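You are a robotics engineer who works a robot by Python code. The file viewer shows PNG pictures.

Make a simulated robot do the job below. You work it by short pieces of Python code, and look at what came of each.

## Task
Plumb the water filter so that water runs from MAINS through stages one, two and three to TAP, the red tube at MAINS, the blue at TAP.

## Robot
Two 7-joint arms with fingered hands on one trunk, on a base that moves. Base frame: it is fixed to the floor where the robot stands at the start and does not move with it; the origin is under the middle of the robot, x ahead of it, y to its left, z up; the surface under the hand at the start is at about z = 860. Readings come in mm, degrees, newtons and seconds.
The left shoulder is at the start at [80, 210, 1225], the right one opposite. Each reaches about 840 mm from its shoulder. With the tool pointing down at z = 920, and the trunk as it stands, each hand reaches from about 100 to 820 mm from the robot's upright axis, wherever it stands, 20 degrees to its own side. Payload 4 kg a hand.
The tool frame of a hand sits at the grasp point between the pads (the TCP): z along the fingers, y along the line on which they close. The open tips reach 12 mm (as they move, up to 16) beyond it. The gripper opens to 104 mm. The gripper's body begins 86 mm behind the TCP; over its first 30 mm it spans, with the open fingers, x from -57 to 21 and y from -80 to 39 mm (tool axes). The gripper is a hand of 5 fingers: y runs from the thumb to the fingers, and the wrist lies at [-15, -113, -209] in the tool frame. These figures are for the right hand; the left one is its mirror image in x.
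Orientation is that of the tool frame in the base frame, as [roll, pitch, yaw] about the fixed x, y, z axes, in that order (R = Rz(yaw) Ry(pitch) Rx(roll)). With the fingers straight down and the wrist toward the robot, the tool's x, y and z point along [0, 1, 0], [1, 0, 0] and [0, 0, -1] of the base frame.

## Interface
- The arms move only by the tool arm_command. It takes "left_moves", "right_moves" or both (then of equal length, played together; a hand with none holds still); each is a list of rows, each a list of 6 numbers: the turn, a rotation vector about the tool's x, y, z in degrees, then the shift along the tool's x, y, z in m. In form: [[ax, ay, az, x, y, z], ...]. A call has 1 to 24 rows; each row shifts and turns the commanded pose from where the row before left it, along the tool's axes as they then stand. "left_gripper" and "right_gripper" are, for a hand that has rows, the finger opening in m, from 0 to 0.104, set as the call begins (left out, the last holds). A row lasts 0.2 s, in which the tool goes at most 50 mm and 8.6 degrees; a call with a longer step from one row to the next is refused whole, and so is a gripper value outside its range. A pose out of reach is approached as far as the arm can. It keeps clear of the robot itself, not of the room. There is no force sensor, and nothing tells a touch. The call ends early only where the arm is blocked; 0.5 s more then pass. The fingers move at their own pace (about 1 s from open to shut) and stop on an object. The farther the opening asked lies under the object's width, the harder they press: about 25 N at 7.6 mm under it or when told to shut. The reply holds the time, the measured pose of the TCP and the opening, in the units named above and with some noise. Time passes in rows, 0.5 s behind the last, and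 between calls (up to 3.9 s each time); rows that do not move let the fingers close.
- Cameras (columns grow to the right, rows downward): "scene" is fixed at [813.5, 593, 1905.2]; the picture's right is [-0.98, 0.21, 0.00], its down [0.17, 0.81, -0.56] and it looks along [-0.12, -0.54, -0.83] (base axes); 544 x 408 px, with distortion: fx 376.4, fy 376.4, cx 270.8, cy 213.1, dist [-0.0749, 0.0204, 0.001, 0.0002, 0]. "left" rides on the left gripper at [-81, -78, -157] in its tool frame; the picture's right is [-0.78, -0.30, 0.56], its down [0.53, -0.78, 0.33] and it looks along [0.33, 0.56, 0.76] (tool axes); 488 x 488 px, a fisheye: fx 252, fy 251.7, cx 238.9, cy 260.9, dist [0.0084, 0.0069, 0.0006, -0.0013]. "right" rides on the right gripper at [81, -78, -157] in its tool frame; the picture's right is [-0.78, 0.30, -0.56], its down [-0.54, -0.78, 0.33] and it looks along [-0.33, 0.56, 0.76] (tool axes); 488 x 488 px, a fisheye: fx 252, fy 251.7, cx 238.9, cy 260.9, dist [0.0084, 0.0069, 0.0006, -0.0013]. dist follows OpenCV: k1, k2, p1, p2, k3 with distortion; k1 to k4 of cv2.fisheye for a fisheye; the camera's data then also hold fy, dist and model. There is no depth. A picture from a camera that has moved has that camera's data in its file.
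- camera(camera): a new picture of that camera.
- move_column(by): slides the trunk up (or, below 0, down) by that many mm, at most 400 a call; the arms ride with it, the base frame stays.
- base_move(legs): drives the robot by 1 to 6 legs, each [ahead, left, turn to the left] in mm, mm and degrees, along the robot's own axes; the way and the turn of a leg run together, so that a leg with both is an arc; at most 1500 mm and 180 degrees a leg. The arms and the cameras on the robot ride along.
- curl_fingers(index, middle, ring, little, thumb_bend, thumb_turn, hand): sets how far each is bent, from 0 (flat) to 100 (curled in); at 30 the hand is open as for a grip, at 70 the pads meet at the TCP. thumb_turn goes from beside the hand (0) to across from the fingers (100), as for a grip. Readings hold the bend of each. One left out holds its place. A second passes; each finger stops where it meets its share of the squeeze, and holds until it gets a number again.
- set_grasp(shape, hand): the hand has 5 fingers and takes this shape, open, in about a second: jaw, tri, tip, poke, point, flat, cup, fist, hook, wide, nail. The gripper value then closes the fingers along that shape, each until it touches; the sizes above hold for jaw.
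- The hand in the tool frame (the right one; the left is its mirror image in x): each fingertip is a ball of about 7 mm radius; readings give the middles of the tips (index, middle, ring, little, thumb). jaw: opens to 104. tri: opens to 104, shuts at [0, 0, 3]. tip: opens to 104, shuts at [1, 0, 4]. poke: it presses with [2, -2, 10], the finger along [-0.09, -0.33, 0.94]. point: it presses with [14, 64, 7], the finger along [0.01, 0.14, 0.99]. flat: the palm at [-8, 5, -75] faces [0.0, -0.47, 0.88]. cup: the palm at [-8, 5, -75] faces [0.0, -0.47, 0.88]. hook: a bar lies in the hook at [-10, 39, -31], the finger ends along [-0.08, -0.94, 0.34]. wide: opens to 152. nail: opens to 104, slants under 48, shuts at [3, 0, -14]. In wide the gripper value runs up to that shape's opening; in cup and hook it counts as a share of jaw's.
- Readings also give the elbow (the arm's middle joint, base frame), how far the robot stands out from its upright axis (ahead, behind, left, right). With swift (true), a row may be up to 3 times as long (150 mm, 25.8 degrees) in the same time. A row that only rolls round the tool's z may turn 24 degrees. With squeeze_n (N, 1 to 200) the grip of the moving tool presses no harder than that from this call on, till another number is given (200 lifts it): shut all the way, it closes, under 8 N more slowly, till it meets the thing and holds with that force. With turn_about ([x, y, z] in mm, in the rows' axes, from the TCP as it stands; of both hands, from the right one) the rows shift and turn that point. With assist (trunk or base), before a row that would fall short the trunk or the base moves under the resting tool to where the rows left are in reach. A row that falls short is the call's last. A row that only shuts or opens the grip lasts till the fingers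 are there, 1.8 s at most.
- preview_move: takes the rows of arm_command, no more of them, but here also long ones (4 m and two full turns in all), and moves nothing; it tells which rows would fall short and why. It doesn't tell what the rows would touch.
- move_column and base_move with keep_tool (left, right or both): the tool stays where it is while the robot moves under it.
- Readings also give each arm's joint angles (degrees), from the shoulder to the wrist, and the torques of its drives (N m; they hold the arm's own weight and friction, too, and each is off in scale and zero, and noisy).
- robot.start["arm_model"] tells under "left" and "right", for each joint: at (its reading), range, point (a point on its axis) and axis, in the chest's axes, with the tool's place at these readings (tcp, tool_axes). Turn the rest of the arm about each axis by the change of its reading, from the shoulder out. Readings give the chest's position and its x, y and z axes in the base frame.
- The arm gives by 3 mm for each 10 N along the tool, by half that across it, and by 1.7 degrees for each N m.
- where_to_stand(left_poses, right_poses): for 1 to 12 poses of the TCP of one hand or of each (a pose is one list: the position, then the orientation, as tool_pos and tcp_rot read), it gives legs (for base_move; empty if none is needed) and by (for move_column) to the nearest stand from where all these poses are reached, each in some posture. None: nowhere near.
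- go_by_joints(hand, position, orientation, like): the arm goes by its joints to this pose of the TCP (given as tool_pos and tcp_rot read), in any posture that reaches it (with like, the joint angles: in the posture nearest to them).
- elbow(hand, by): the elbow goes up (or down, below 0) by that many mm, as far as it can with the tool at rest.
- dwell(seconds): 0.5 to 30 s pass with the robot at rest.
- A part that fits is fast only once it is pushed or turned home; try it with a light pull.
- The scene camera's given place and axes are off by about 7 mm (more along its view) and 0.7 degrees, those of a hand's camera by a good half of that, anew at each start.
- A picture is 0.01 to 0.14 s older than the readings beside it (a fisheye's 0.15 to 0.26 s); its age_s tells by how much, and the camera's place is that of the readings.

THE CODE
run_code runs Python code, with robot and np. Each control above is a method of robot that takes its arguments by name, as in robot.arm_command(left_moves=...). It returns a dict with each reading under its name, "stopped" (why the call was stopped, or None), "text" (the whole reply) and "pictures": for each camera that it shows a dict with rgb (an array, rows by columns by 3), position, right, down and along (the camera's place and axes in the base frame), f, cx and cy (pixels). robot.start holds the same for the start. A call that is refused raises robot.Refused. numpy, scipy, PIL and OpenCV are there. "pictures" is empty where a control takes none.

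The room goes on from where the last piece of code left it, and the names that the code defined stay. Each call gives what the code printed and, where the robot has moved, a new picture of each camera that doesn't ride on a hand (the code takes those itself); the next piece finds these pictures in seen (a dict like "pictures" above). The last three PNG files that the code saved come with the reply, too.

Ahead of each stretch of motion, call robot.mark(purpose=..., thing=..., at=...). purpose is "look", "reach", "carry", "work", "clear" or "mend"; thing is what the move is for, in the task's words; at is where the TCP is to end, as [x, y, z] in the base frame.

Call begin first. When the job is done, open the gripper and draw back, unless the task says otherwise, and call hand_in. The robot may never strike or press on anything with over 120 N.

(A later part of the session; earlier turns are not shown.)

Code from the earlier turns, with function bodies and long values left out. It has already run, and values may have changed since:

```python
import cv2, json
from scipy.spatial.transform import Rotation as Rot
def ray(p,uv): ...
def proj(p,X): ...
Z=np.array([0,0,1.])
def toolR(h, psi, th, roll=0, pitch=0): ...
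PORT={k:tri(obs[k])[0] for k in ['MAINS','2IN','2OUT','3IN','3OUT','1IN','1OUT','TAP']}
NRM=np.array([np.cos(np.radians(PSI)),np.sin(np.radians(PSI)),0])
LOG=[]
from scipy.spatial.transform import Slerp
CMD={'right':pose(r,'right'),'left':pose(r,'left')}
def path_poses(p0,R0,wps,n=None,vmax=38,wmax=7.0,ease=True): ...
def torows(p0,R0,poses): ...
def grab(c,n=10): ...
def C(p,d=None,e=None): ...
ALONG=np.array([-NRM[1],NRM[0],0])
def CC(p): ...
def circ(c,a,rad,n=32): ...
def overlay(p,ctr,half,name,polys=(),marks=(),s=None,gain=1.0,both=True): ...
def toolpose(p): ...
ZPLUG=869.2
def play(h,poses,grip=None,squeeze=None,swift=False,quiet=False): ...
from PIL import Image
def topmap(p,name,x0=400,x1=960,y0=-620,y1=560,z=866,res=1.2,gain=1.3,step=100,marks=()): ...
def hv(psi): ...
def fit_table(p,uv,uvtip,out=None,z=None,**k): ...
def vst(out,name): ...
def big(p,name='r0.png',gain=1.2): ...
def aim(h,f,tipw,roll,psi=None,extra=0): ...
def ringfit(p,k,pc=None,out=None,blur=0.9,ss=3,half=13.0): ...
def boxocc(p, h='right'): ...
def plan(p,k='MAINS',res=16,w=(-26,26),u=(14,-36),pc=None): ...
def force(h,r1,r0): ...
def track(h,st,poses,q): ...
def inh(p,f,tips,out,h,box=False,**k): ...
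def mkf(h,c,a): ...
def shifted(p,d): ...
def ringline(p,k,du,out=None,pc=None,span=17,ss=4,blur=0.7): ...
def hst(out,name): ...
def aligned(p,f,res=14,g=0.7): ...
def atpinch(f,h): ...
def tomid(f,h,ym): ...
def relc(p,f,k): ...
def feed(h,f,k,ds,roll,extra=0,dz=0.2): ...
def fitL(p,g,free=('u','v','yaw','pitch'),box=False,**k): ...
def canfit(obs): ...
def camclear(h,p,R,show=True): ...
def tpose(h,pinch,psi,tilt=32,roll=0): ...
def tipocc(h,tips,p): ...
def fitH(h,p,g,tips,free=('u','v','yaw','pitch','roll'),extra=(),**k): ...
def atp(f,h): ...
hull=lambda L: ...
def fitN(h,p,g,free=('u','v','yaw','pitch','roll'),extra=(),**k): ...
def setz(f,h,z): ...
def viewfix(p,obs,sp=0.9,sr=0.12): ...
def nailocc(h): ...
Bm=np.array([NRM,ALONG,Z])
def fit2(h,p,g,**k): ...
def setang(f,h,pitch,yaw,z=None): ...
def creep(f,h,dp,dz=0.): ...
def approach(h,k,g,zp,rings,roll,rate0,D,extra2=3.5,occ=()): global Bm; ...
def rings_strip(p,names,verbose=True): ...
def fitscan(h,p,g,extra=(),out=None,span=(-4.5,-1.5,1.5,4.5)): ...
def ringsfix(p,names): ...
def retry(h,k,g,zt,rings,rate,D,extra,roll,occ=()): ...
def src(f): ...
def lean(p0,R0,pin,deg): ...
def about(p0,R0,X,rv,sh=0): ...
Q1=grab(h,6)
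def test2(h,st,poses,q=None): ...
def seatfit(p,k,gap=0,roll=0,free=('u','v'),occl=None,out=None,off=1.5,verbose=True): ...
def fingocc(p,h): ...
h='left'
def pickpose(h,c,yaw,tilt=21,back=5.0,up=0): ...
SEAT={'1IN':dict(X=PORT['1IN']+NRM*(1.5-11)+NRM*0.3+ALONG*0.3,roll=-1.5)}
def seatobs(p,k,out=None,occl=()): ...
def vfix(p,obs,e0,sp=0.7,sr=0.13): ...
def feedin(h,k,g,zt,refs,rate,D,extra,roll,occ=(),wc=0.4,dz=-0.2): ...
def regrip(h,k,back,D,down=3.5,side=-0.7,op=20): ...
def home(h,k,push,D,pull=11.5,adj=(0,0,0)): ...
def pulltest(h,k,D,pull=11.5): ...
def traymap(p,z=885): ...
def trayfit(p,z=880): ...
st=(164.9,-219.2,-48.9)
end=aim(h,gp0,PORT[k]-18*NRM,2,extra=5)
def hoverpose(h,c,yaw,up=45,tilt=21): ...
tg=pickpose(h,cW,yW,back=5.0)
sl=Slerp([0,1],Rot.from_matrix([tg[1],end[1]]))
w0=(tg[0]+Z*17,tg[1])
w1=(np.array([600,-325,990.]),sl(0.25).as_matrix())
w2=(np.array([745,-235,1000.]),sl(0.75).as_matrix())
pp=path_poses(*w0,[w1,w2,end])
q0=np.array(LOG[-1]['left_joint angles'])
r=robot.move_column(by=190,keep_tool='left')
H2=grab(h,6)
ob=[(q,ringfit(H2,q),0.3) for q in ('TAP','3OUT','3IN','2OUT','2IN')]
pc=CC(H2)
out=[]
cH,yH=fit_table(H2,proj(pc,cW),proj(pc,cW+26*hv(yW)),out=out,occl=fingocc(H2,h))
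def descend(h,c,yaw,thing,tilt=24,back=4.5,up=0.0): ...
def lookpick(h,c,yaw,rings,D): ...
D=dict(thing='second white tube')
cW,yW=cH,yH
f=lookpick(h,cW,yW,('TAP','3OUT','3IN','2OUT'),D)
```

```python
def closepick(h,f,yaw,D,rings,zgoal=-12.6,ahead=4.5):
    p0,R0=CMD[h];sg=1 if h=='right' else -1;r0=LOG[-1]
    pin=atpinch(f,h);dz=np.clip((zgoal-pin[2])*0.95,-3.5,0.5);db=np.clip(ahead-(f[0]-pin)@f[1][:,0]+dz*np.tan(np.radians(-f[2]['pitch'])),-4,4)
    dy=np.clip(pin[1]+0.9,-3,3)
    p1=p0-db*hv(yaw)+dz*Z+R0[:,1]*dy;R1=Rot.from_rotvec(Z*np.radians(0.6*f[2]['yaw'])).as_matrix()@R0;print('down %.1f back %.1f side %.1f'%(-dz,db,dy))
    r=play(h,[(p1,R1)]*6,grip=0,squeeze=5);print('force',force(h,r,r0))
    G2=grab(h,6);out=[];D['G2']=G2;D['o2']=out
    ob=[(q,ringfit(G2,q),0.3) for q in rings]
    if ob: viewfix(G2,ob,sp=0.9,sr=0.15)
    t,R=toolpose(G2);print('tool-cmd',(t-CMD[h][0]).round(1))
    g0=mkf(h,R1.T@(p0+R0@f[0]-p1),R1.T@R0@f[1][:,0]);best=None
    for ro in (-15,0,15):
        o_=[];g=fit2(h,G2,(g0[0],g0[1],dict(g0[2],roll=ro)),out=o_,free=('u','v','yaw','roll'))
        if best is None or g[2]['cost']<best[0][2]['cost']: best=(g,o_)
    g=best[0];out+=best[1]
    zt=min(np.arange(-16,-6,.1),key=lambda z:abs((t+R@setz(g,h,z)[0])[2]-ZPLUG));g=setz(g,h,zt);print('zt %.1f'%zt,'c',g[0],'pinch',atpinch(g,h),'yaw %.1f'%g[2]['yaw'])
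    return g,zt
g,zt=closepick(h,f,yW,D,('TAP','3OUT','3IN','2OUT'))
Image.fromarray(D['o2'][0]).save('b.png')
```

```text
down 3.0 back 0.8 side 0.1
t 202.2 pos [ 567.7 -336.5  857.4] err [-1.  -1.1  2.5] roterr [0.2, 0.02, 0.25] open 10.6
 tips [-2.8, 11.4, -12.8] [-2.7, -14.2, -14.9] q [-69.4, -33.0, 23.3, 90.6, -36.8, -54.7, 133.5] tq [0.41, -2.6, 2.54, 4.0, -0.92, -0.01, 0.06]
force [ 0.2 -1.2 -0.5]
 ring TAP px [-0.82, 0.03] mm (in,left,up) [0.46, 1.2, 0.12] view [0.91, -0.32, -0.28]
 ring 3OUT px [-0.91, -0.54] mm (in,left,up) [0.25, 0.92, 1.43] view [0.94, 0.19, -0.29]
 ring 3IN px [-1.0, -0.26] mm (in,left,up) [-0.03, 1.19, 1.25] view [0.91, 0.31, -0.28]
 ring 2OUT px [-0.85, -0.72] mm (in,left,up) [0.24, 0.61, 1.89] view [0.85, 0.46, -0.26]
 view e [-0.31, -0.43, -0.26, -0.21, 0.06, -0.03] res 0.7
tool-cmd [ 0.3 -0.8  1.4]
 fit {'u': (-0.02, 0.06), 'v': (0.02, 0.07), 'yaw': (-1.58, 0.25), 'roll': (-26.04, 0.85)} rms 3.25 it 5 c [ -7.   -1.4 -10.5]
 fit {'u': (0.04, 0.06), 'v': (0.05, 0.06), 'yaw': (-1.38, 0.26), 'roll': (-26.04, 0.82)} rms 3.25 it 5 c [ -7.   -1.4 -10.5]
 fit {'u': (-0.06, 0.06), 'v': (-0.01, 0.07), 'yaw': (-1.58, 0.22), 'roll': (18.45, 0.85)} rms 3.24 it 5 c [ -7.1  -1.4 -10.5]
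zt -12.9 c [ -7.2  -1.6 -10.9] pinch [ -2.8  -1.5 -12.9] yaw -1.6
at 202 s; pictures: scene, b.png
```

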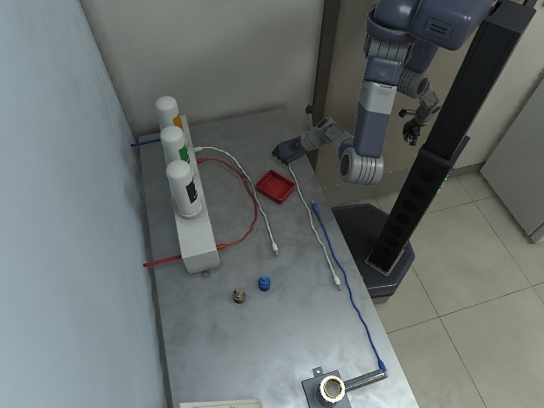

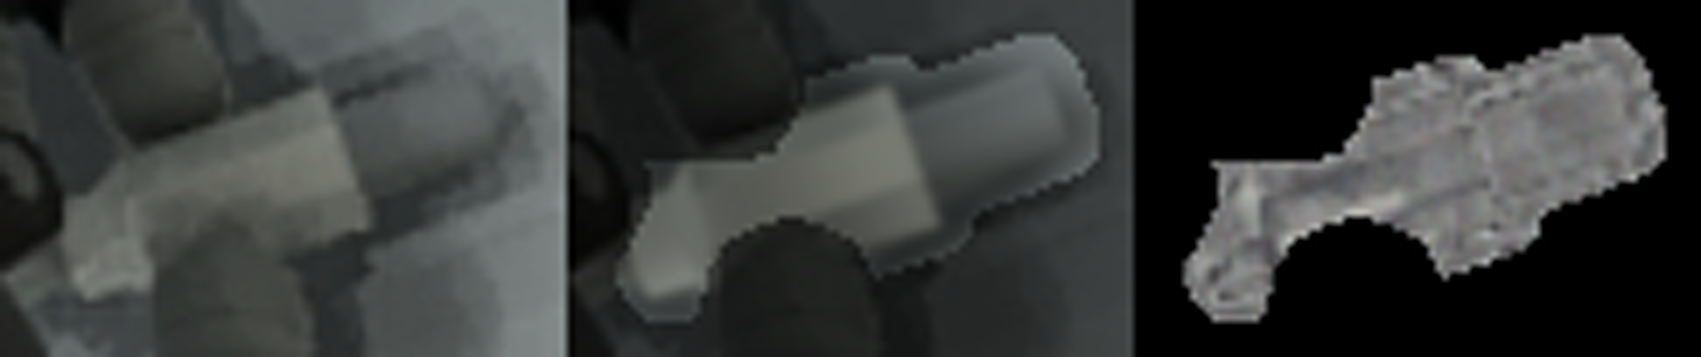

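```python
from scipy.ndimage import map_coordinates
def ringgrz(p,k,out=None,X=None,blur=0.75,ss=3):
    pc=C(p);X=PORT[k] if X is None else X;u0=proj(pc,X)
    cr_=proj(pc,circ(X,NRM,19));x0,y0=np.floor(cr_.min(0)).astype(int)-5;x1,y1=np.ceil(cr_.max(0)).astype(int)+6;w,hh=x1-x0,y1-y0
    if x0<0 or y0<0 or x1>488 or y1>488: print('  ring',k,'outside');return None
    gx=x0+(np.arange(w*ss)+.5)/ss-.5;gy=y0+(np.arange(hh*ss)+.5)/ss-.5;G=np.stack(np.meshgrid(gx,gy),-1).reshape(-1,2)
    Dr=ray(pc,G);t=((X-pc['position'])@NRM)/(Dr@NRM);Q=(pc['position']+Dr*t[:,None]-X).reshape(hh*ss,w*ss,3);t=t.reshape(hh*ss,w*ss);rr=np.where(t>0,np.linalg.norm(Q,axis=2),99)
    dn=lambda m:cv2.GaussianBlur(m.astype(np.float32),(0,0),blur*ss)[ss//2::ss,ss//2::ss]
    Qs=Q[ss//2::ss,ss//2::ss];M=(t[ss//2::ss,ss//2::ss]>0)&(np.abs(Qs@ALONG)<19)&(Qs[...,2]<10)&(Qs[...,2]>-30)
    YY,XX=np.mgrid[0:hh,0:w];A=np.array([dn(rr<12),dn(rr<5.4),np.ones((hh,w)),XX/w,YY/hh]);Am=A[:,M].T
    if M.sum()<40: print('  ring',k,'too flat');return None
    Pi=np.linalg.pinv(Am);I=p['rgb'][...,:2].astype(float).mean(2)
    Jn=proj(pc,X+NRM)-u0;Ja=proj(pc,X+ALONG)-u0
    def scan(ds,das):
        S=np.array([(a,b) for a in ds for b in das]);sh=S[:,:1]*Jn+S[:,1:]*Ja
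        V=map_coordinates(I,[(YY[M]+y0)[None]+sh[:,1:],(XX[M]+x0)[None]+sh[:,:1]],order=1);co=V@Pi.T
        A0=Am[:,2:];r0=((V-V@np.linalg.pinv(A0).T@A0.T)**2).sum(1);r1=((V-co@Am.T)**2).sum(1)
        sc=np.where((co[:,0]<0)&(co[:,1]<0),r1/r0,9);i=np.argmin(sc);return S[i],sc[i],sh[i],co[i]
    s,sc,sh,co=scan(np.arange(-3.5,3.6,.35),np.arange(-4,4.1,.5));s,sc,sh,co=scan(s[0]+np.arange(-.4,.41,.1),s[1]+np.arange(-.5,.51,.1))
    print('  ring',k,'(in,left)',s.round(2).tolist(),'misfit %.2f'%sc,co[:3].round(),'cam out %.0f'%((X-pc['position'])@NRM))
    if out is not None:
        V=map_coordinates(I,[YY+y0+sh[1],XX+x0+sh[0]],order=1);out.append(cv2.resize(np.repeat(np.clip(np.hstack([V,np.where(M,np.tensordot(co,A,1),V*.5)])*1.5,0,255)[...,None],3,2).astype(np.uint8),None,fx=7,fy=7,interpolation=cv2.INTER_CUBIC))
    return (X,u0+sh,0.35) if sc<0.4 else None
out=[]
import time;t0=time.time()
for q in ('1OUT','3IN'): ringgrz(Q1,q,out=out)
ringgrz(Q1,'3OUT',out=out,X=PORT['3OUT']+1.5*NRM);print(time.time()-t0)
vst(out,'a.png')
k='3IN';CMD[h]=(CMD[h][0]+np.array([.3,-.5,1.4]),CMD[h][1]);p0,R0=CMD[h]
gp=creep(g,h,5,0.8);end=aim(h,gp,PORT[k]-18*NRM,1,extra=5);print('tilt',np.degrees(np.arcsin(end[1][:,2]@NRM)))
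lift=[(p0+Z*7,R0),(p0+Z*16,R0)]
W=[(np.array([578,-272,1010.]),toolR(h,-79,41)),(np.array([650,-186,1048.]),toolR(h,-53,45)),(np.array([768,-170,1000.]),toolR(h,-13,34)),end]
pp=path_poses(*lift[-1],W);print(len(pp),[p.round().tolist() for p,R in pp])
pv=robot.preview_move(left_moves=torows(p0,R0,lift+pp+[(end[0]+35*NRM,end[1])]));print(pv['text'][:400])
q=track(h,st+(1414,),pp,np.array(LOG[-1]['left_joint angles']))
```

```text
ring 1OUT (in,left) [0.0, -0.4] misfit 0.05 [-19. -10.  69.] cam out 17
  ring 3IN (in,left) [-0.25, 1.1] misfit 0.06 [-36. -30. 116.] cam out 17
  ring 3OUT (in,left) [-0.2, -0.0] misfit 0.06 [-35. -22. 118.] cam out 17
0.22690296173095703
tilt 24.09438942166864
19 [[569.0, -331.0, 888.0], [570.0, -322.0, 919.0], [572.0, -307.0, 958.0], [574.0, -290.0, 989.0], [578.0, -272.0, 1010.0], [589.0, -248.0, 1025.0], [609.0, -219.0, 1038.0], [633.0, -196.0, 1046.0], [654.0, -185.0, 1048.0], [674.0, -180.0, 1046.0], [694.0, -177.0, 1040.0], [713.0, -174.0, 1032.0], [733.0, -171.0, 1022.0], [753.0, -170.0, 1010.0], [773.0, -170.0, 996.0], [792.0, -174.0, 972.0], [812.0, -181.0, 937.0], [826.0, -187.0, 910.0], [832.0, -190.0, 896.0]]
every row is in reach
left fingertips at the last pose, as now bent (base frame): [[863.0, -175.0, 909.0], [837.0, -193.0, 943.0], [820.0, -198.0, 944.0], [807.0, -200.0, 944.0], [865.0, -201.0, 911.0]]
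0 [ 569. -331.  888.] e 0 [-65. -36.  23.  98. -35. -55. 130.] elb [ 447.   40. 1182.] wr [ 446. -239. 1071.]
3 [ 574. -290.  989.] e 0 [-45. -51.  16. 118. -41. -45. 133.] elb [ 386.  108. 1241.] wr [ 439. -173. 1147.]
6 [ 609. -219. 1038.] e 0 [-19. -58.  18. 124. -41. -34. 131.] elb [ 271.  104. 1268.] wr [ 441. -127. 1180.]
9 [ 674. -180. 1046.] e 0 [-10. -42.  24. 123. -30. -49. 120.] elb [ 257.   43. 1204.] wr [ 486. -152. 1190.]
12 [ 733. -171. 1022.] e 0 [ -7. -17.  26. 111. -36. -70. 116.] elb [ 309.  -58. 1132.] wr [ 561. -215. 1181.]
15 [ 792. -174.  972.] e 0 [ -2.   8.  30.  85. -48. -78. 120.] elb [ 384. -166. 1115.] wr [ 663. -272. 1147.]
18 [ 832. -190.  896.] e 0 [  7.  28.  33.  50. -59. -75. 133.] elb [ 461. -231. 1142.] wr [ 745. -309. 1083.]
at 202 s; pictures: scene, a.png
```

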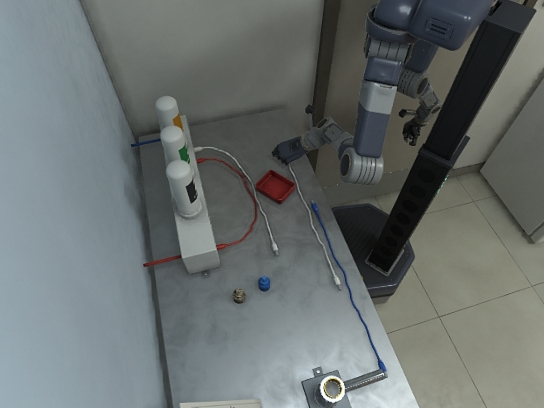

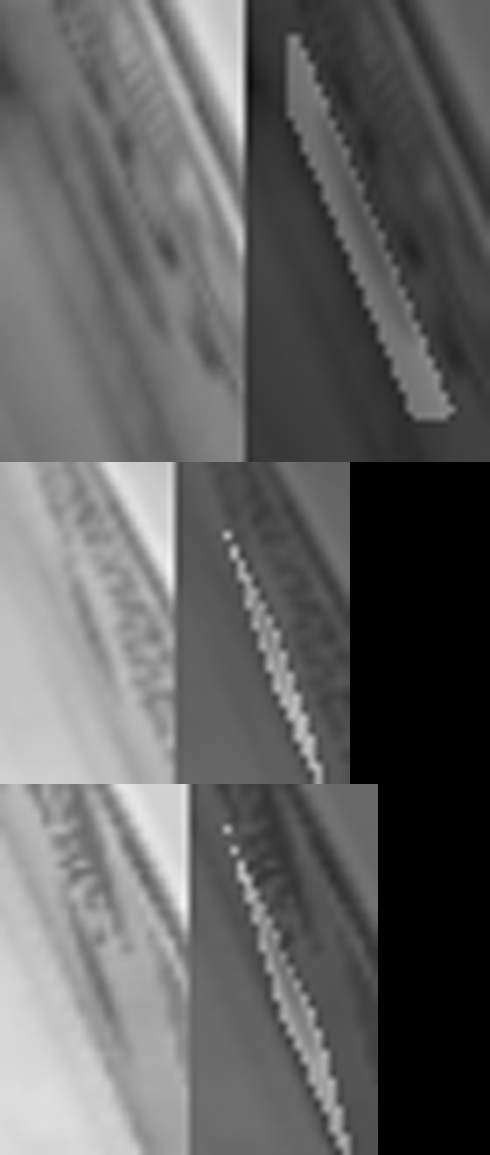

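```python
rr=robot.camera(camera=h);print({a:(b if a!='pictures' else {c:d for c,d in b[h].items() if c!='rgb'}) for a,b in rr.items()})
t0=time.time();o_=[];gg=fitN(h,D['G2'],g,free=('u','v','yaw'),nit=5,verbose=False);print('fit time',time.time()-t0)
t0=time.time();gg=fitscan(h,D['G2'],g);print('scan time',time.time()-t0)
```

```text
{'stopped': None, 'text': 'taken', 'taken': '', 'pictures': {'position': array([ 492.5, -352.6, 1033.1]), 'right': array([-0.2, -1. , -0.2]), 'down': array([-0.8,  0.3, -0.5]), 'along': array([ 0.6,  0. , -0.8]), 'f': 252.0, 'cx': 238.9, 'cy': 260.9, 'fy': 251.7, 'dist': array([ 0.,  0.,  0., -0.]), 'model': 'fisheye', 'age_s': 0.206}}
fit time 0.6679022312164307
 scan [[-26.4, 10.2], [-23.4, 10.1], [-20.4, 10.5], [-17.4, 11.5]] pitch -24.2 yaw -1.6 at pinch [-2.8  0.4 -8.7]
scan time 4.3853747844696045
at 202 s; pictures: none, as the robot has not moved
```

```python
for kk in ('3OUT','2OUT','2IN'): PORT[kk]=PORT[kk]+1.5*NRM
def feedin(h,k,g,zt,rings,seats,rate,D,extra,roll,occ=(),wc=0.4,dz=-0.2,mintilt=0,tilt2=25):
    out=D.setdefault('out',[]);sg=1 if h=='right' else -1;kap=-sg*0.41
    P1=grab(h,2);D['P1']=P1;r0=LOG[-1]
    a=fitscan(h,P1,g,extra=occ,out=out);zs=atpinch(a,h)[2]
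    zf=(r0[h+'_fingertips'][0][2]+r0[h+'_fingertips'][4][2])/2+2.4
    zp=0.5*zt+0.4*zf+0.1*np.clip(zs,zt-2,zt+2.5);a=setz(a,h,zp);D['a']=a;print(' z: table %.1f fingers %.1f scan %.1f -> %.1f'%(zt,zf,zs,zp),'pinch',atpinch(a,h))
    P2=grab(h,2);D['P2']=P2
    b=fitN(h,P2,a,free=('u','v','yaw'),extra=occ,nit=4,verbose=False);dph=b[2]['yaw']-a[2]['yaw']
    dp=0.6*np.clip(dph/kap,-8,10)+0.4*rate*(2 if abs(dph)>0.25 else 0);b=setang(b,h,a[2]['pitch']+dp,b[2]['yaw']-kap*dp,zp+0.1);print(' second look: dyaw %.2f dpitch %.1f'%(dph,dp),'pinch',atpinch(b,h))
    obs=[ringgrz(P2,q) for q in rings]+[seatobs(P2,q,occl=fingocc(P2,h)) for q in seats];obs=[o for o in obs if o is not None]
    dd=CMD[h][0]-(toolpose(P1)[0]+toolpose(P2)[0])/2;print(' cmd-picture',dd.round(1))
    vfix(P2,obs,wc*np.clip(dd,-3,3)+(toolpose(P1)[0]-toolpose(P2)[0])/2);relc(P2,b,k)
    if not(-36<b[2]['pitch']<5 and abs(b[2]['yaw'])<12 and r0[h+'_opening']>7): print('odd fit, stop');return False
    t,R=toolpose(P2);CMD[h]=(t,Slerp([0,1],Rot.from_matrix([R,CMD[h][1]]))(0.5).as_matrix());D['rfree']=r0
    bc=creep(b,h,rate*1.05,0.1);D['b']=bc;extra=float(np.clip(mintilt+bc[2]['pitch'],extra,7.5))
    poses=feed(h,bc,k,(-9,-3.6,0.2,2.9),roll,extra=extra,dz=dz)
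    if camclear(h,poses[-1][0]+1.5*NRM,poses[-1][1])<3: print('camera too near, stop');return False
    robot.mark(purpose='work',thing=D['thing']+': feed the plug into '+k,at=(poses[-1][0]+3.5*NRM).round().tolist())
    r=play(h,poses)
    P3=grab(h,2);D['P3']=P3;D.pop('P4',None)
    c=fitN(h,P3,bc,nit=6,out=out,extra=[boxocc(P3)]+list(occ),free=('u','v','yaw'));D['c']=c
    slip=(b[0]-c[0])@b[1][:,0];F=force(h,r,D['rfree']);print(' slip %.1f'%slip,F)
    p0,R0=CMD[h]
    if slip>1.5 or F[0]>3.5: play(h,[(p0-5*NRM,R0)]);return False
    aw=Bm@R0@bc[1][:,0];pin=atpinch(c,h);dl=max(0,tilt2-np.degrees(np.arcsin(R0[:,2]@NRM)))
    r=play(h,[lean(p0+Bm.T@np.array([d,u*24*aw[1],u*(24*aw[2]+0.8)]),R0,pin,dl*v) for d,u,v in ((1.6,.4,.1),(3.3,.8,.35),(4.4,1,.7),(5,1,1),(5,1,1))])
    print(force(h,r,D['rfree']));D['P4']=grab(h,4)
    return True
robot.mark(purpose='carry',thing='second white tube: its right plug over the tray to 3 IN',at=end[0].round().tolist())
r=play(h,lift+pp+[pp[-1]])
if not r['stopped']:
    ok=feedin(h,k,gp,-12.3,['3IN','3OUT','2OUT'],[],1.0,D,2.5,1,mintilt=16);print(ok)
    vst(D['out'],'a.png');hst([plan(D[q],k,res=10,u=(14,-56)) for q in ('P2','P3','P4') if q in D],'b.png')
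```

```text
t 206.9 pos [ 833.3 -189.4  897.2] err [0.9 0.4 1.3] roterr [0.51, -0.18, -0.14] open 9.6
 tips [-3.1, 12.0, -12.3] [-2.7, -14.2, -14.9] q [-2.6, 30.8, 52.4, 52.1, -69.8, -70.0, 129.9] tq [-0.59, 11.59, -2.56, 4.15, -0.93, 0.11, 0.03]
 scan [[-21.0, 39.7], [-18.0, 30.1], [-15.0, 28.0], [-12.0, 28.7]] pitch -14.5 yaw -4.5 at pinch [ -2.8  -2.3 -13.8]
 z: table -12.3 fingers -11.2 scan -13.8 -> -12.0 pinch [ -2.8  -1.6 -12. ]
 second look: dyaw 0.20 dpitch 0.3 pinch [ -2.8  -1.6 -11.9]
  ring 3IN (in,left) [0.6, 1.9] misfit 0.05 [-33. -11. 116.] cam out 31
  ring 3OUT (in,left) [0.7, 0.9] misfit 0.04 [-23. -14.  78.] cam out 31
  ring 2OUT (in,left) [0.35, 2.2] misfit 0.03 [-37. -31. 124.] cam out 31
 cmd-picture [-1.3 -2.8 -0.9]
 view e [-0.37, -0.95, -1.22, -0.02, -0.01, -0.06] prior [-0.6, -1.03, -0.26]
  tip rel port (in,left,up) [-16.7, -0.26, 2.04] yaw -3.0 pitch 9.9
camera (in,left,up of 1IN) [ 18.  65. 161.] clear 6.7
t 208.3 pos [ 850.  -188.8  897.5] err [-0.9 -0.5  0.6] roterr [0.16, -0.02, 0.28] open 9.5
 tips [-3.1, 12.0, -12.3] [-2.7, -14.2, -14.9] q [7.6, 40.3, 51.5, 40.5, -72.9, -74.1, 126.2] tq [-0.07, 14.49, -3.0, 4.08, -1.09, -0.01, 0.07]
 fit {'u': (-0.11, 0.04), 'v': (-0.15, 0.03), 'yaw': (-4.14, 0.14)} rms 6.25 it 5 c [ -7.8  -1.9 -10.7]
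 slip 0.1 [-0.7 -0.8  2.8]
t 209.4 pos [ 855.5 -190.   900.6] err [-2.3 -2.3  1.5] roterr [0.15, 0.04, 0.12] open 9.5
 tips [-2.7, 11.7, -13.0] [-2.1, -14.1, -15.1] q [3.3, 35.4, 50.5, 45.5, -72.6, -69.4, 133.4] tq [0.28, 15.0, -3.96, 4.68, -1.33, 0.94, 0.2]
[ 4.1 -0.6  1. ]
True
at 209 s; pictures: scene, a.png, b.png
```

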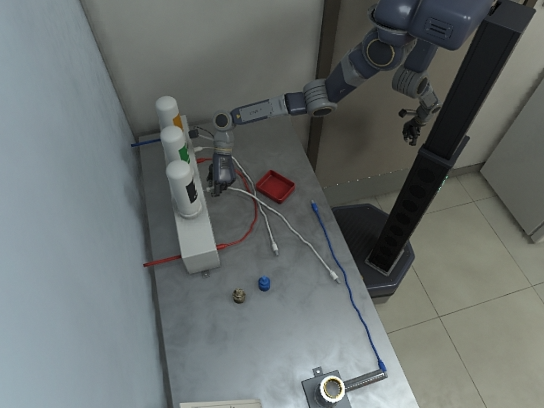

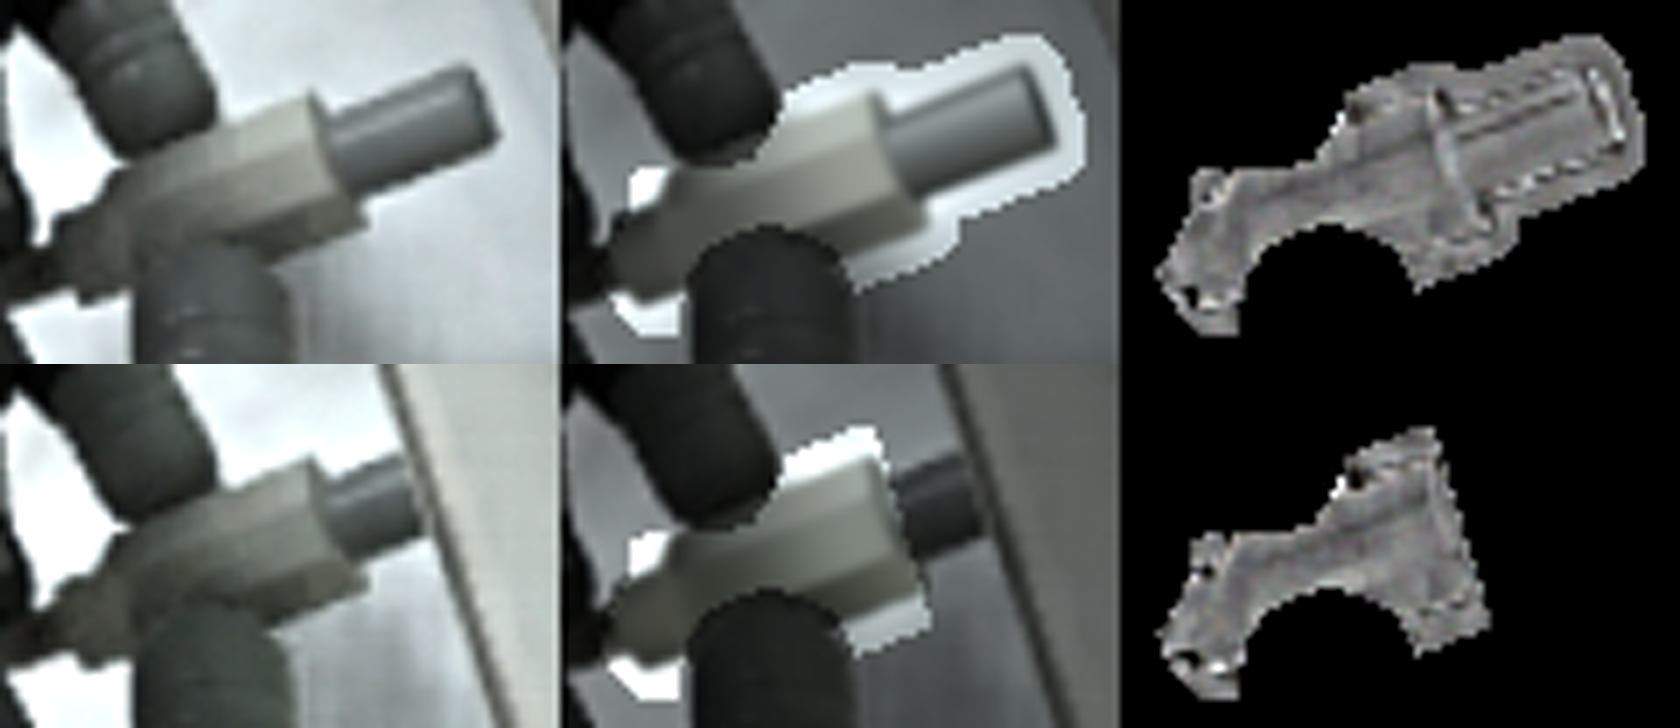

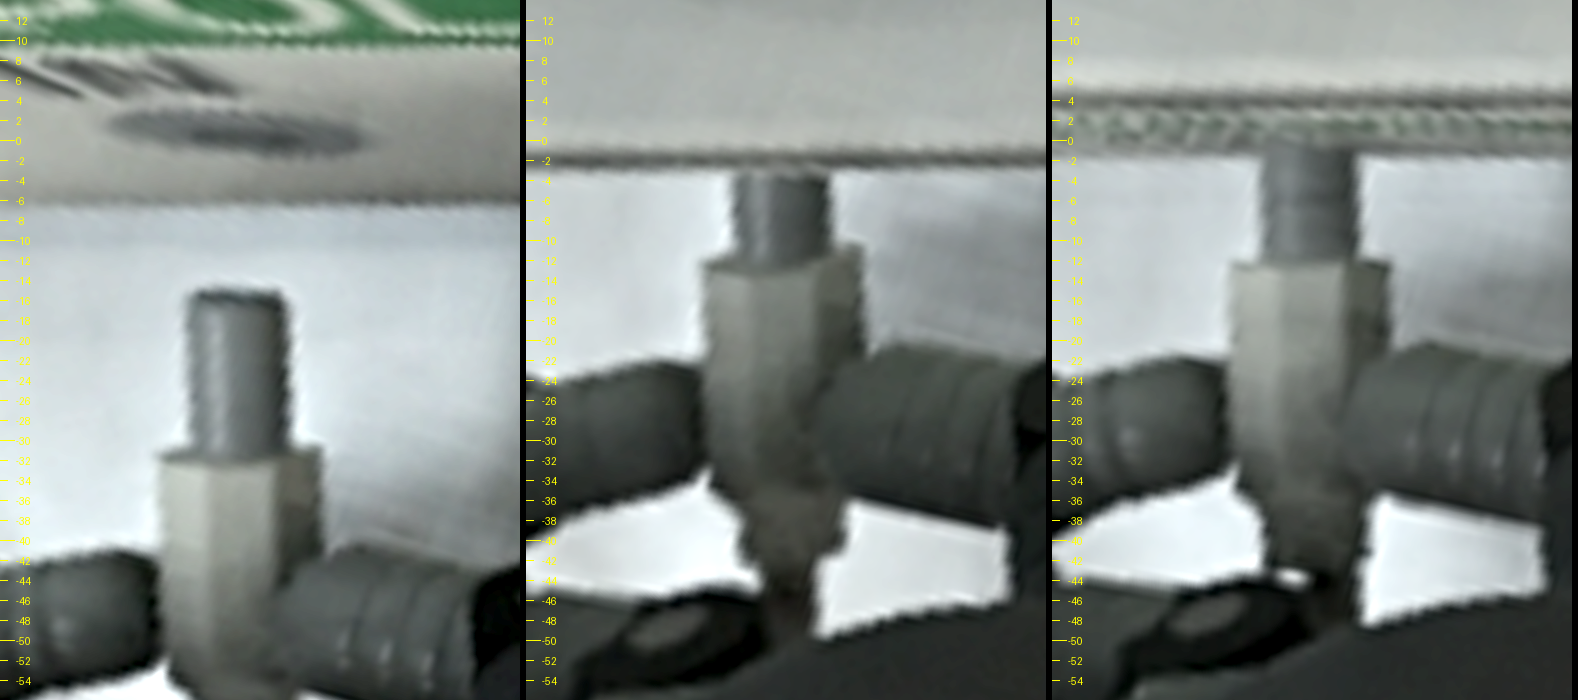

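```python
def firm(h,k,D,push=9,adj=(0,0)):
    p0,R0=CMD[h]
    robot.mark(purpose='work',thing=D['thing']+': push the plug into '+k,at=(p0+push*NRM).round().tolist())
    W_=[(0,.5),(.06,1),(.25,1),(.55,1),(.85,1),(1,1),(1,1)]
    r=play(h,[(p0+Bm.T@np.array([push*u,adj[0]*v,adj[1]*v]),R0) for u,v in W_],grip=0,squeeze=14)
    D['P7']=grab(h,3);F=force(h,r,D['rfree']);print('firm',F);return F
camclear(h,CMD[h][0]+7*NRM,CMD[h][1])
F=firm(h,k,D,9,(0,0.4))
ims=[plan(D['P7'],k,res=14,u=(14,-48))]
if 4<F[0]<12:
    regrip(h,k,15.5,D,down=3.0,side=-1.0);ims.append(plan(D['Q1'],k,res=14,u=(14,-48)))
hst(ims,'b.png')
```

```text
camera (in,left,up of 1IN) [  2.  65. 168.] clear 15.0
t 210.9 pos [ 862.6 -189.3  898.8] err [-4.2 -2.3 -0.7] roterr [0.15, 0.04, 0.12] open 8.9
 tips [-3.1, 10.6, -13.5] [-2.1, -14.1, -15.1] q [5.3, 36.8, 49.7, 43.1, -73.6, -69.0, 133.9] tq [1.28, 17.89, -5.11, 5.15, -2.01, 2.38, 0.32]
firm [11.8 -0.5 -0.7]
t 212.5 pos [ 848.8 -189.3  897.2] err [-2.6 -0.1  0.7] roterr [0.15, 0.04, 0.22] open 20.1
 tips [-3.2, 17.0, -13.2] [-1.7, -17.5, -14.7] q [2.3, 34.5, 50.5, 46.5, -71.8, -69.8, 133.5] tq [0.41, 12.98, -2.45, 4.18, -1.0, -0.03, 0.13]
at 213 s; pictures: scene, b.png
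```

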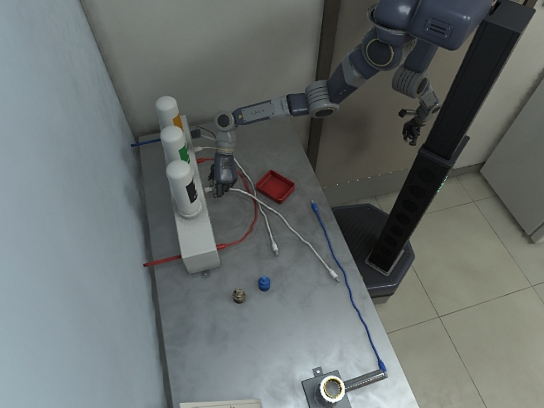

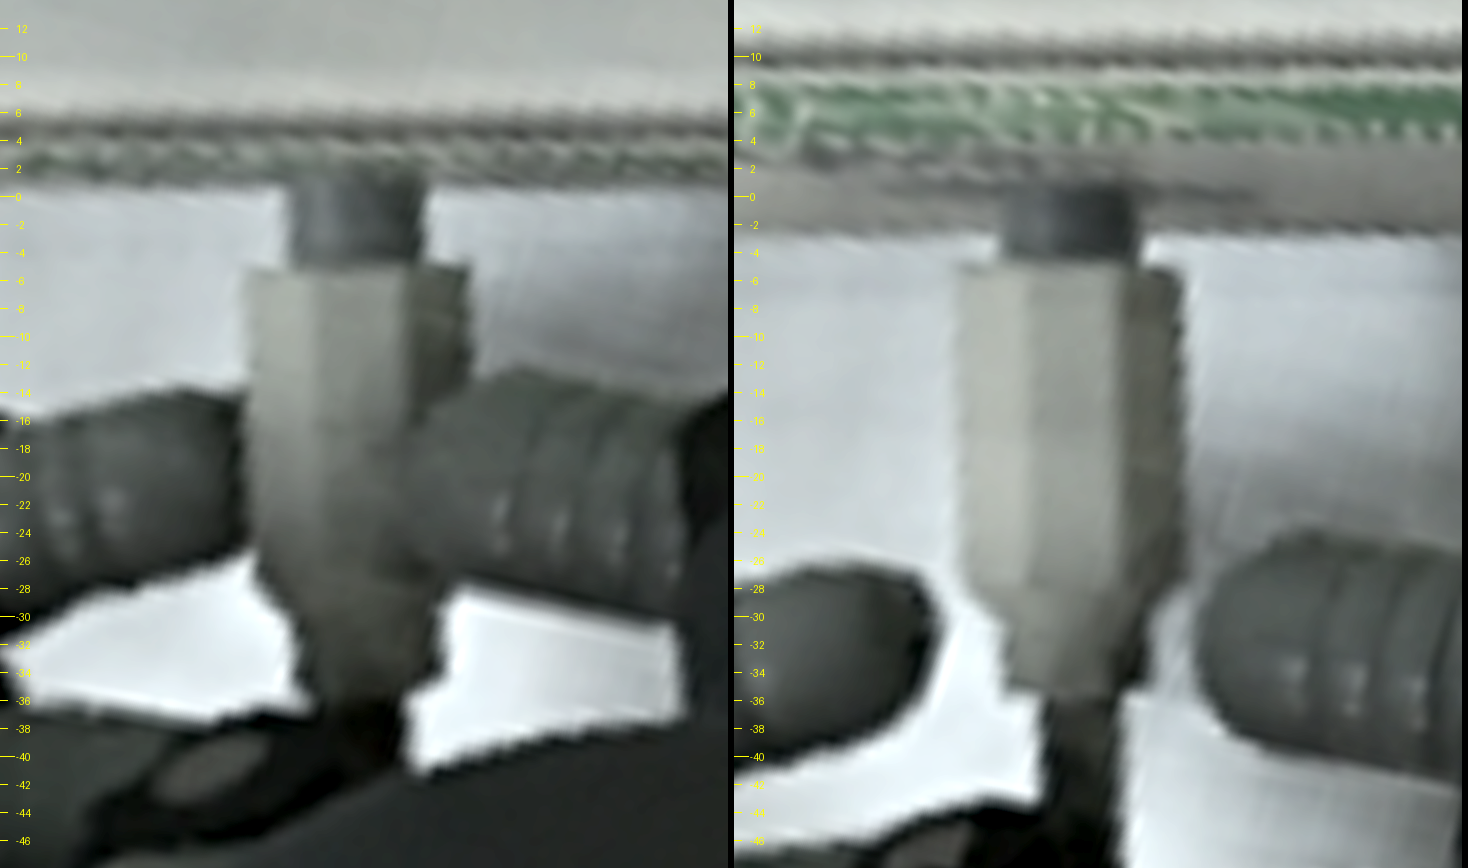

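```python
F=home(h,k,13,D,adj=(-1,0,0))
pulltest(h,k,D,pull=float(np.clip(F[0]*0.46+4,8,15)))
hst([plan(D[q],k,res=14,u=(14,-48)) for q in ('Q2','Q3')],'b.png')
S0=grab('scene',8);print(trayfit(S0));topmap(S0,'a.png')
```

```text
t 215.5 pos [ 856.2 -188.9  895.2] err [-7.2 -0.6 -1.3] roterr [0.08, 0.44, 0.22] open 7.2
 tips [-4.8, 8.9, -14.5] [-1.1, -12.2, -15.2] q [4.8, 36.1, 49.6, 43.4, -73.0, -69.3, 134.2] tq [0.09, 20.33, -6.0, 5.7, -2.13, 3.34, 0.23]
push [14.4 -4.  -0.4]
t 216.6 pos [ 853.1 -190.4  894.9] err [ 0.3 -1.3 -1.6] roterr [0.22, 0.16, 0.07] open 6.1
 tips [-4.8, 8.9, -14.5] [-2.4, -11.9, -15.6] q [2.4, 35.4, 52.1, 45.6, -73.5, -69.0, 133.6] tq [-0.9, 13.93, -2.68, 3.12, -0.48, -0.83, 0.01]
pull [-6.  -2.7  2.8]
(array([ 633.1, -181.1]), 105, 122, 49.1)
at 217 s; pictures: scene, b.png, a.png
```

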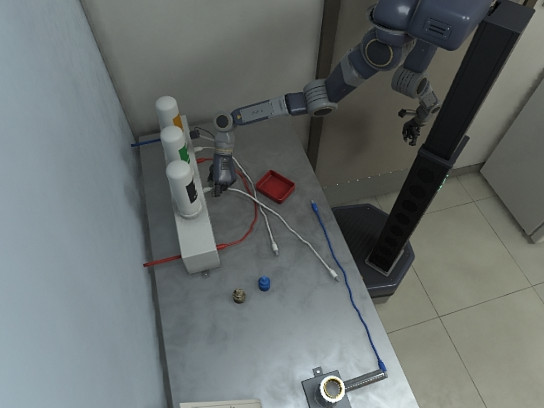

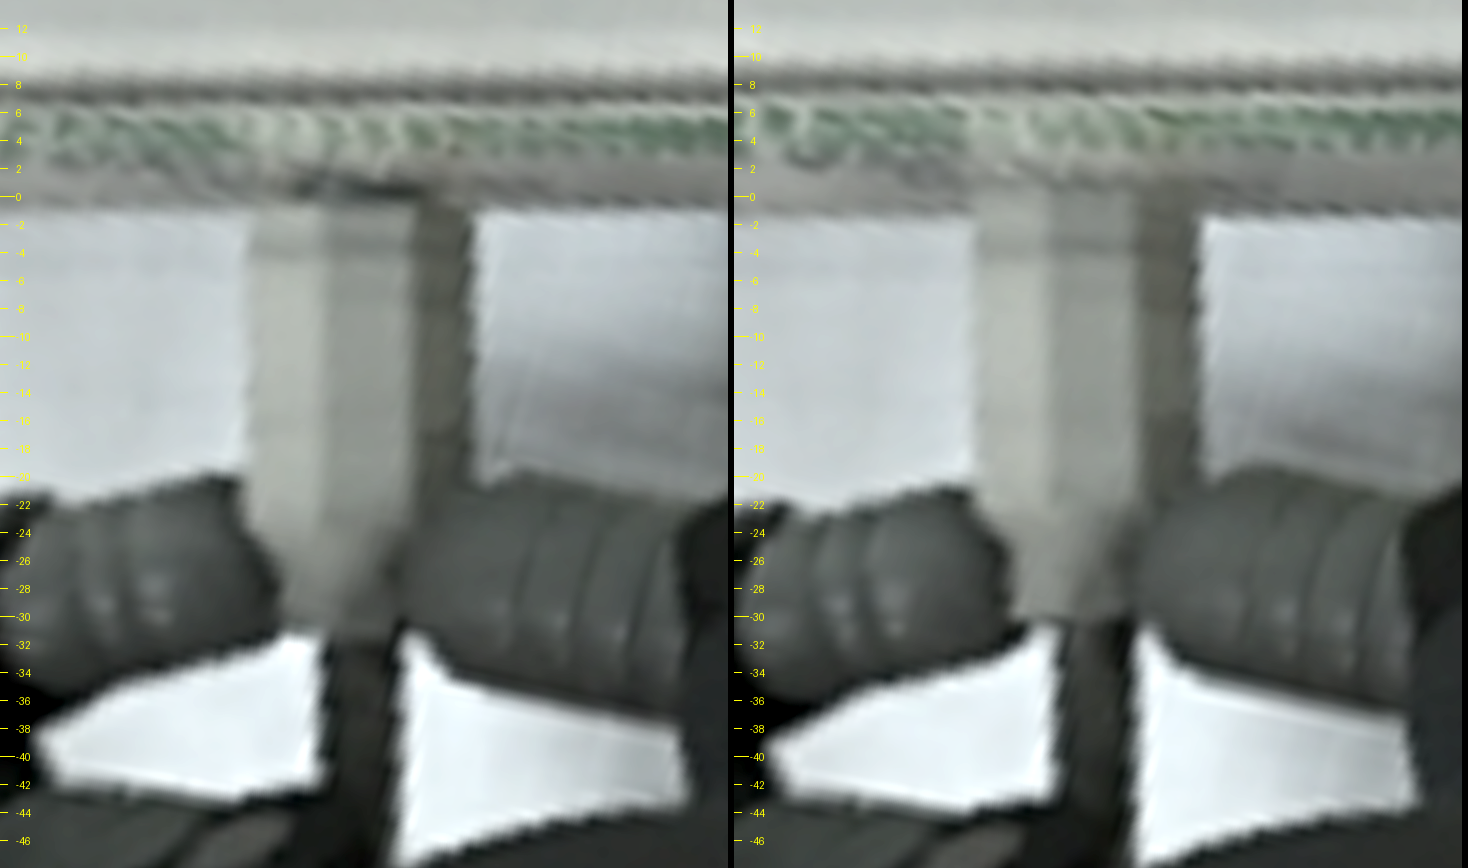

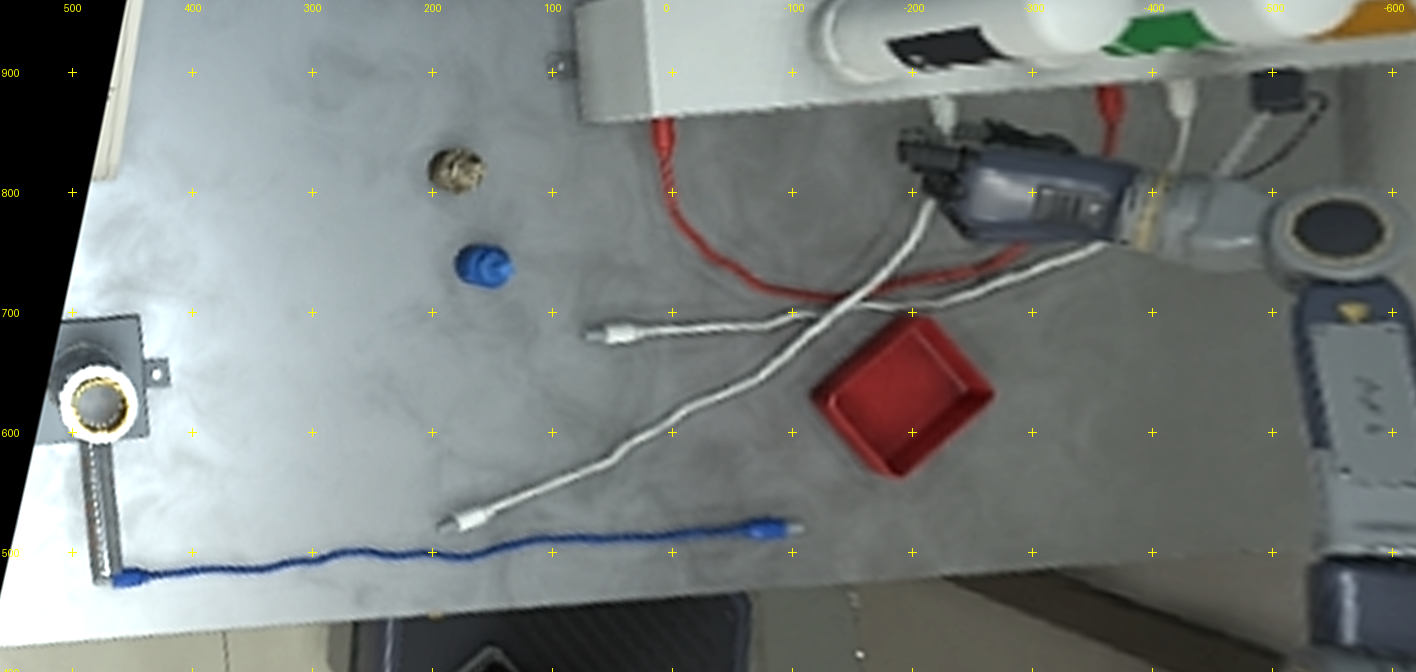

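```python
SEAT['3IN']=dict(X=PORT['3IN']-NRM*10.5+ALONG*0.3,roll=-17)
pcS=CC(S0);cB=np.array([521,-78,ZPLUG]);yB=-87
overlay(S0,proj(pcS,cB),14,'a.png',marks=[proj(pcS,cB),proj(pcS,cB+26*hv(yB))],s=16,gain=1.3)
p0,R0=CMD[h];k='TAP'
gp0=setang(g,h,-19,-3,-11.8)
endT=aim(h,gp0,PORT[k]-18*NRM,22,extra=3)
hov=hoverpose(h,cB,yB,tilt=23);tg=pickpose(h,cB,yB,tilt=23)
up=(p0+np.array([-25,0,50]),Rot.from_rotvec(Z*np.radians(-6)).as_matrix()@R0)
w1=(np.array([525,-250,900.]),toolR(h,-85,26));w2=(np.array([580,-430,905.]),toolR(h,-58,26,6));w3=(np.array([730,-465,903.]),toolR(h,-18,24,18))
for dzz in (0,100,150,180):
    S_=lambda P:(P[0]+Z*dzz,P[1])
    pp=path_poses(*S_(up),[S_(hov)])
    seq=[S_(up)]+pp[3::4]+[S_(x) for x in (hov,tg,w1,w2,w3,endT,(endT[0]+36*NRM,endT[1]))]
    pv=robot.preview_move(left_moves=torows(p0,R0,seq));print(1414-dzz,len(seq),pv['text'][:420]);print()
```

```text
1414 11 left hand would fall short: row 10, 11 (row 10: joint 4 at its end (1 is at the shoulder); short by 19.0 mm and 4.0 degrees; the last pose is in reach with the trunk moved by -100.0 mm; with assist the robot looks for a place from which the rows are in reach)
left fingertips at the last pose, as now bent (base frame): [[885.0, -457.0, 909.0], [858.0, -457.0, 948.0], [840.0, -462.0, 949.0], [827.0, -464.0, 949.0], [88

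1314 11 left hand would fall short: row 5, 7, 8, 9, 10, 11 (row 5: the arm would meet the robot's body; short by 48.0 mm and 12.0 degrees; another posture of the arm reaches the last pose; with assist the robot looks for a place from which the rows are in reach)
left fingertips at the last pose, as now bent (base frame): [[885.0, -457.0, 1009.0], [858.0, -457.0, 1048.0], [840.0, -462.0, 1049.0], [827.0, -464.0, 1049.0], [887

1264 11 left hand would fall short: row 4, 5, 6, 7, 8 (row 4: the arm would meet the robot's body; short by 15.0 mm and 4.0 degrees; another posture of the arm reaches the last pose; with assist the robot looks for a place from which the rows are in reach)
left fingertips at the last pose, as now bent (base frame): [[885.0, -457.0, 1059.0], [858.0, -457.0, 1098.0], [840.0, -462.0, 1099.0], [827.0, -464.0, 1099.0], [887.0, -4

1234 11 left hand would fall short: row 5, 6, 7, 8, 9, 10, 11 (row 5: joint 3, 6 at its end (1 is at the shoulder); short by 51.0 mm and 13.0 degrees; another posture of the arm reaches the last pose; with assist the robot looks for a place from which the rows are in reach)
left fingertips at the last pose, as now bent (base frame): [[885.0, -457.0, 1089.0], [858.0, -457.0, 1128.0], [840.0, -462.0, 1129.0], [827.0, -464.0, 1
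at 217 s; pictures: scene, a.png
```

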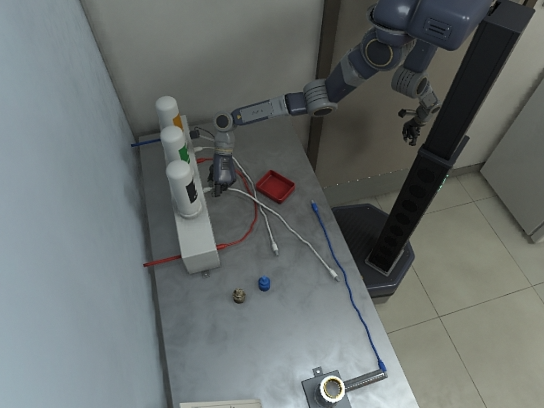

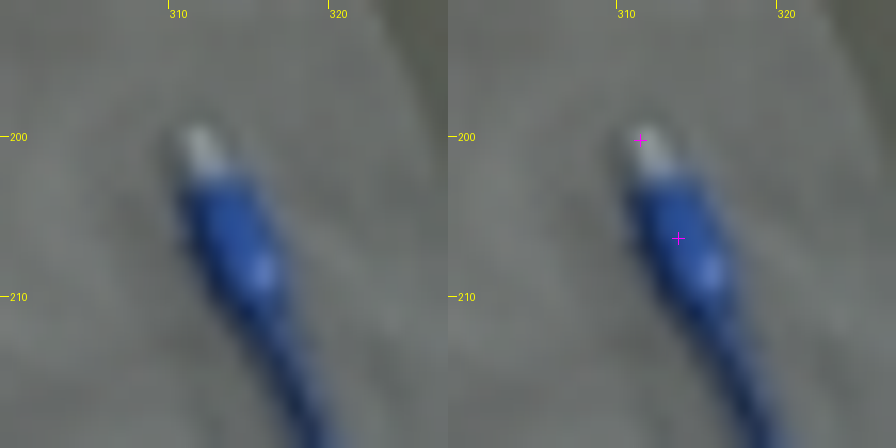

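```python
rel_=[(p0+NRM*2.5,R0),(p0+NRM*2.5,R0),(p0+NRM*1+Z*8,R0)]
over=(np.array([670,-135,955.]),toolR(h,-48,24))
pp=path_poses(*rel_[-1],[up,over,hov]);print(len(pp),[p.round().tolist() for p,R in pp])
pv=robot.preview_move(left_moves=torows(p0,R0,rel_+pp+[tg]));print(pv['text'][:100])
if 'every row' in pv['text']:
    robot.mark(purpose='reach',thing='blue tube: its right plug',at=hov[0].round().tolist())
    r=play(h,rel_+pp+[pp[-1]],grip=22);print(r['left_elbow'],r['chest position'])
    H2=grab(h,6);print(toolpose(H2)[0]-CMD[h][0])
    pc=CC(H2);out=[]
    cH,yH=fit_table(H2,proj(pc,cB),proj(pc,cB+26*hv(yB)),out=out,occl=fingocc(H2,h));print(cH,yH)
    big(H2,'a.png');Image.fromarray(out[0]).save('b.png')
```

```text
17 [[847.0, -189.0, 918.0], [834.0, -189.0, 942.0], [815.0, -188.0, 948.0], [796.0, -185.0, 950.0], [777.0, -179.0, 952.0], [757.0, -172.0, 953.0], [737.0, -163.0, 954.0], [716.0, -154.0, 955.0], [695.0, -144.0, 955.0], [672.0, -136.0, 955.0], [648.0, -127.0, 953.0], [622.0, -118.0, 948.0], [595.0, -109.0, 939.0], [567.0, -99.0, 929.0], [538.0, -88.0, 916.0], [517.0, -81.0, 907.0], [507.0, -77.0, 903.0]]
every row is in reach
left fingertips at the last pose, as now bent (base frame): [[528.0, -76.0, 87
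t 221.1 pos [504.6 -76.7 903.2] err [-2.1  0.3  0.3] roterr [-0.19, -0.19, 0.08] open 21.8
 tips [-1.9, 19.5, -12.5] [-2.0, -18.8, -15.4] q [4.9, -64.2, 24.3, 99.2, -60.0, 11.7, 115.9] tq [-0.45, -8.37, 3.34, 3.55, 0.32, 0.16, 0.09]
[174.9, 52.1, 1301.0] [170.2, -215.4, 1414.7]
[-1.2  1.8  0.3]
 fit {'u': (-1.11, 0.12), 'v': (1.37, 0.09), 'yaw': (-87.14, 0.44)} rms 3.52 it 9 c [519.7 -77.  868.7]
[519.5 -77.  869.2] -87.1361319601664
at 221 s; pictures: scene, a.png, b.png
```

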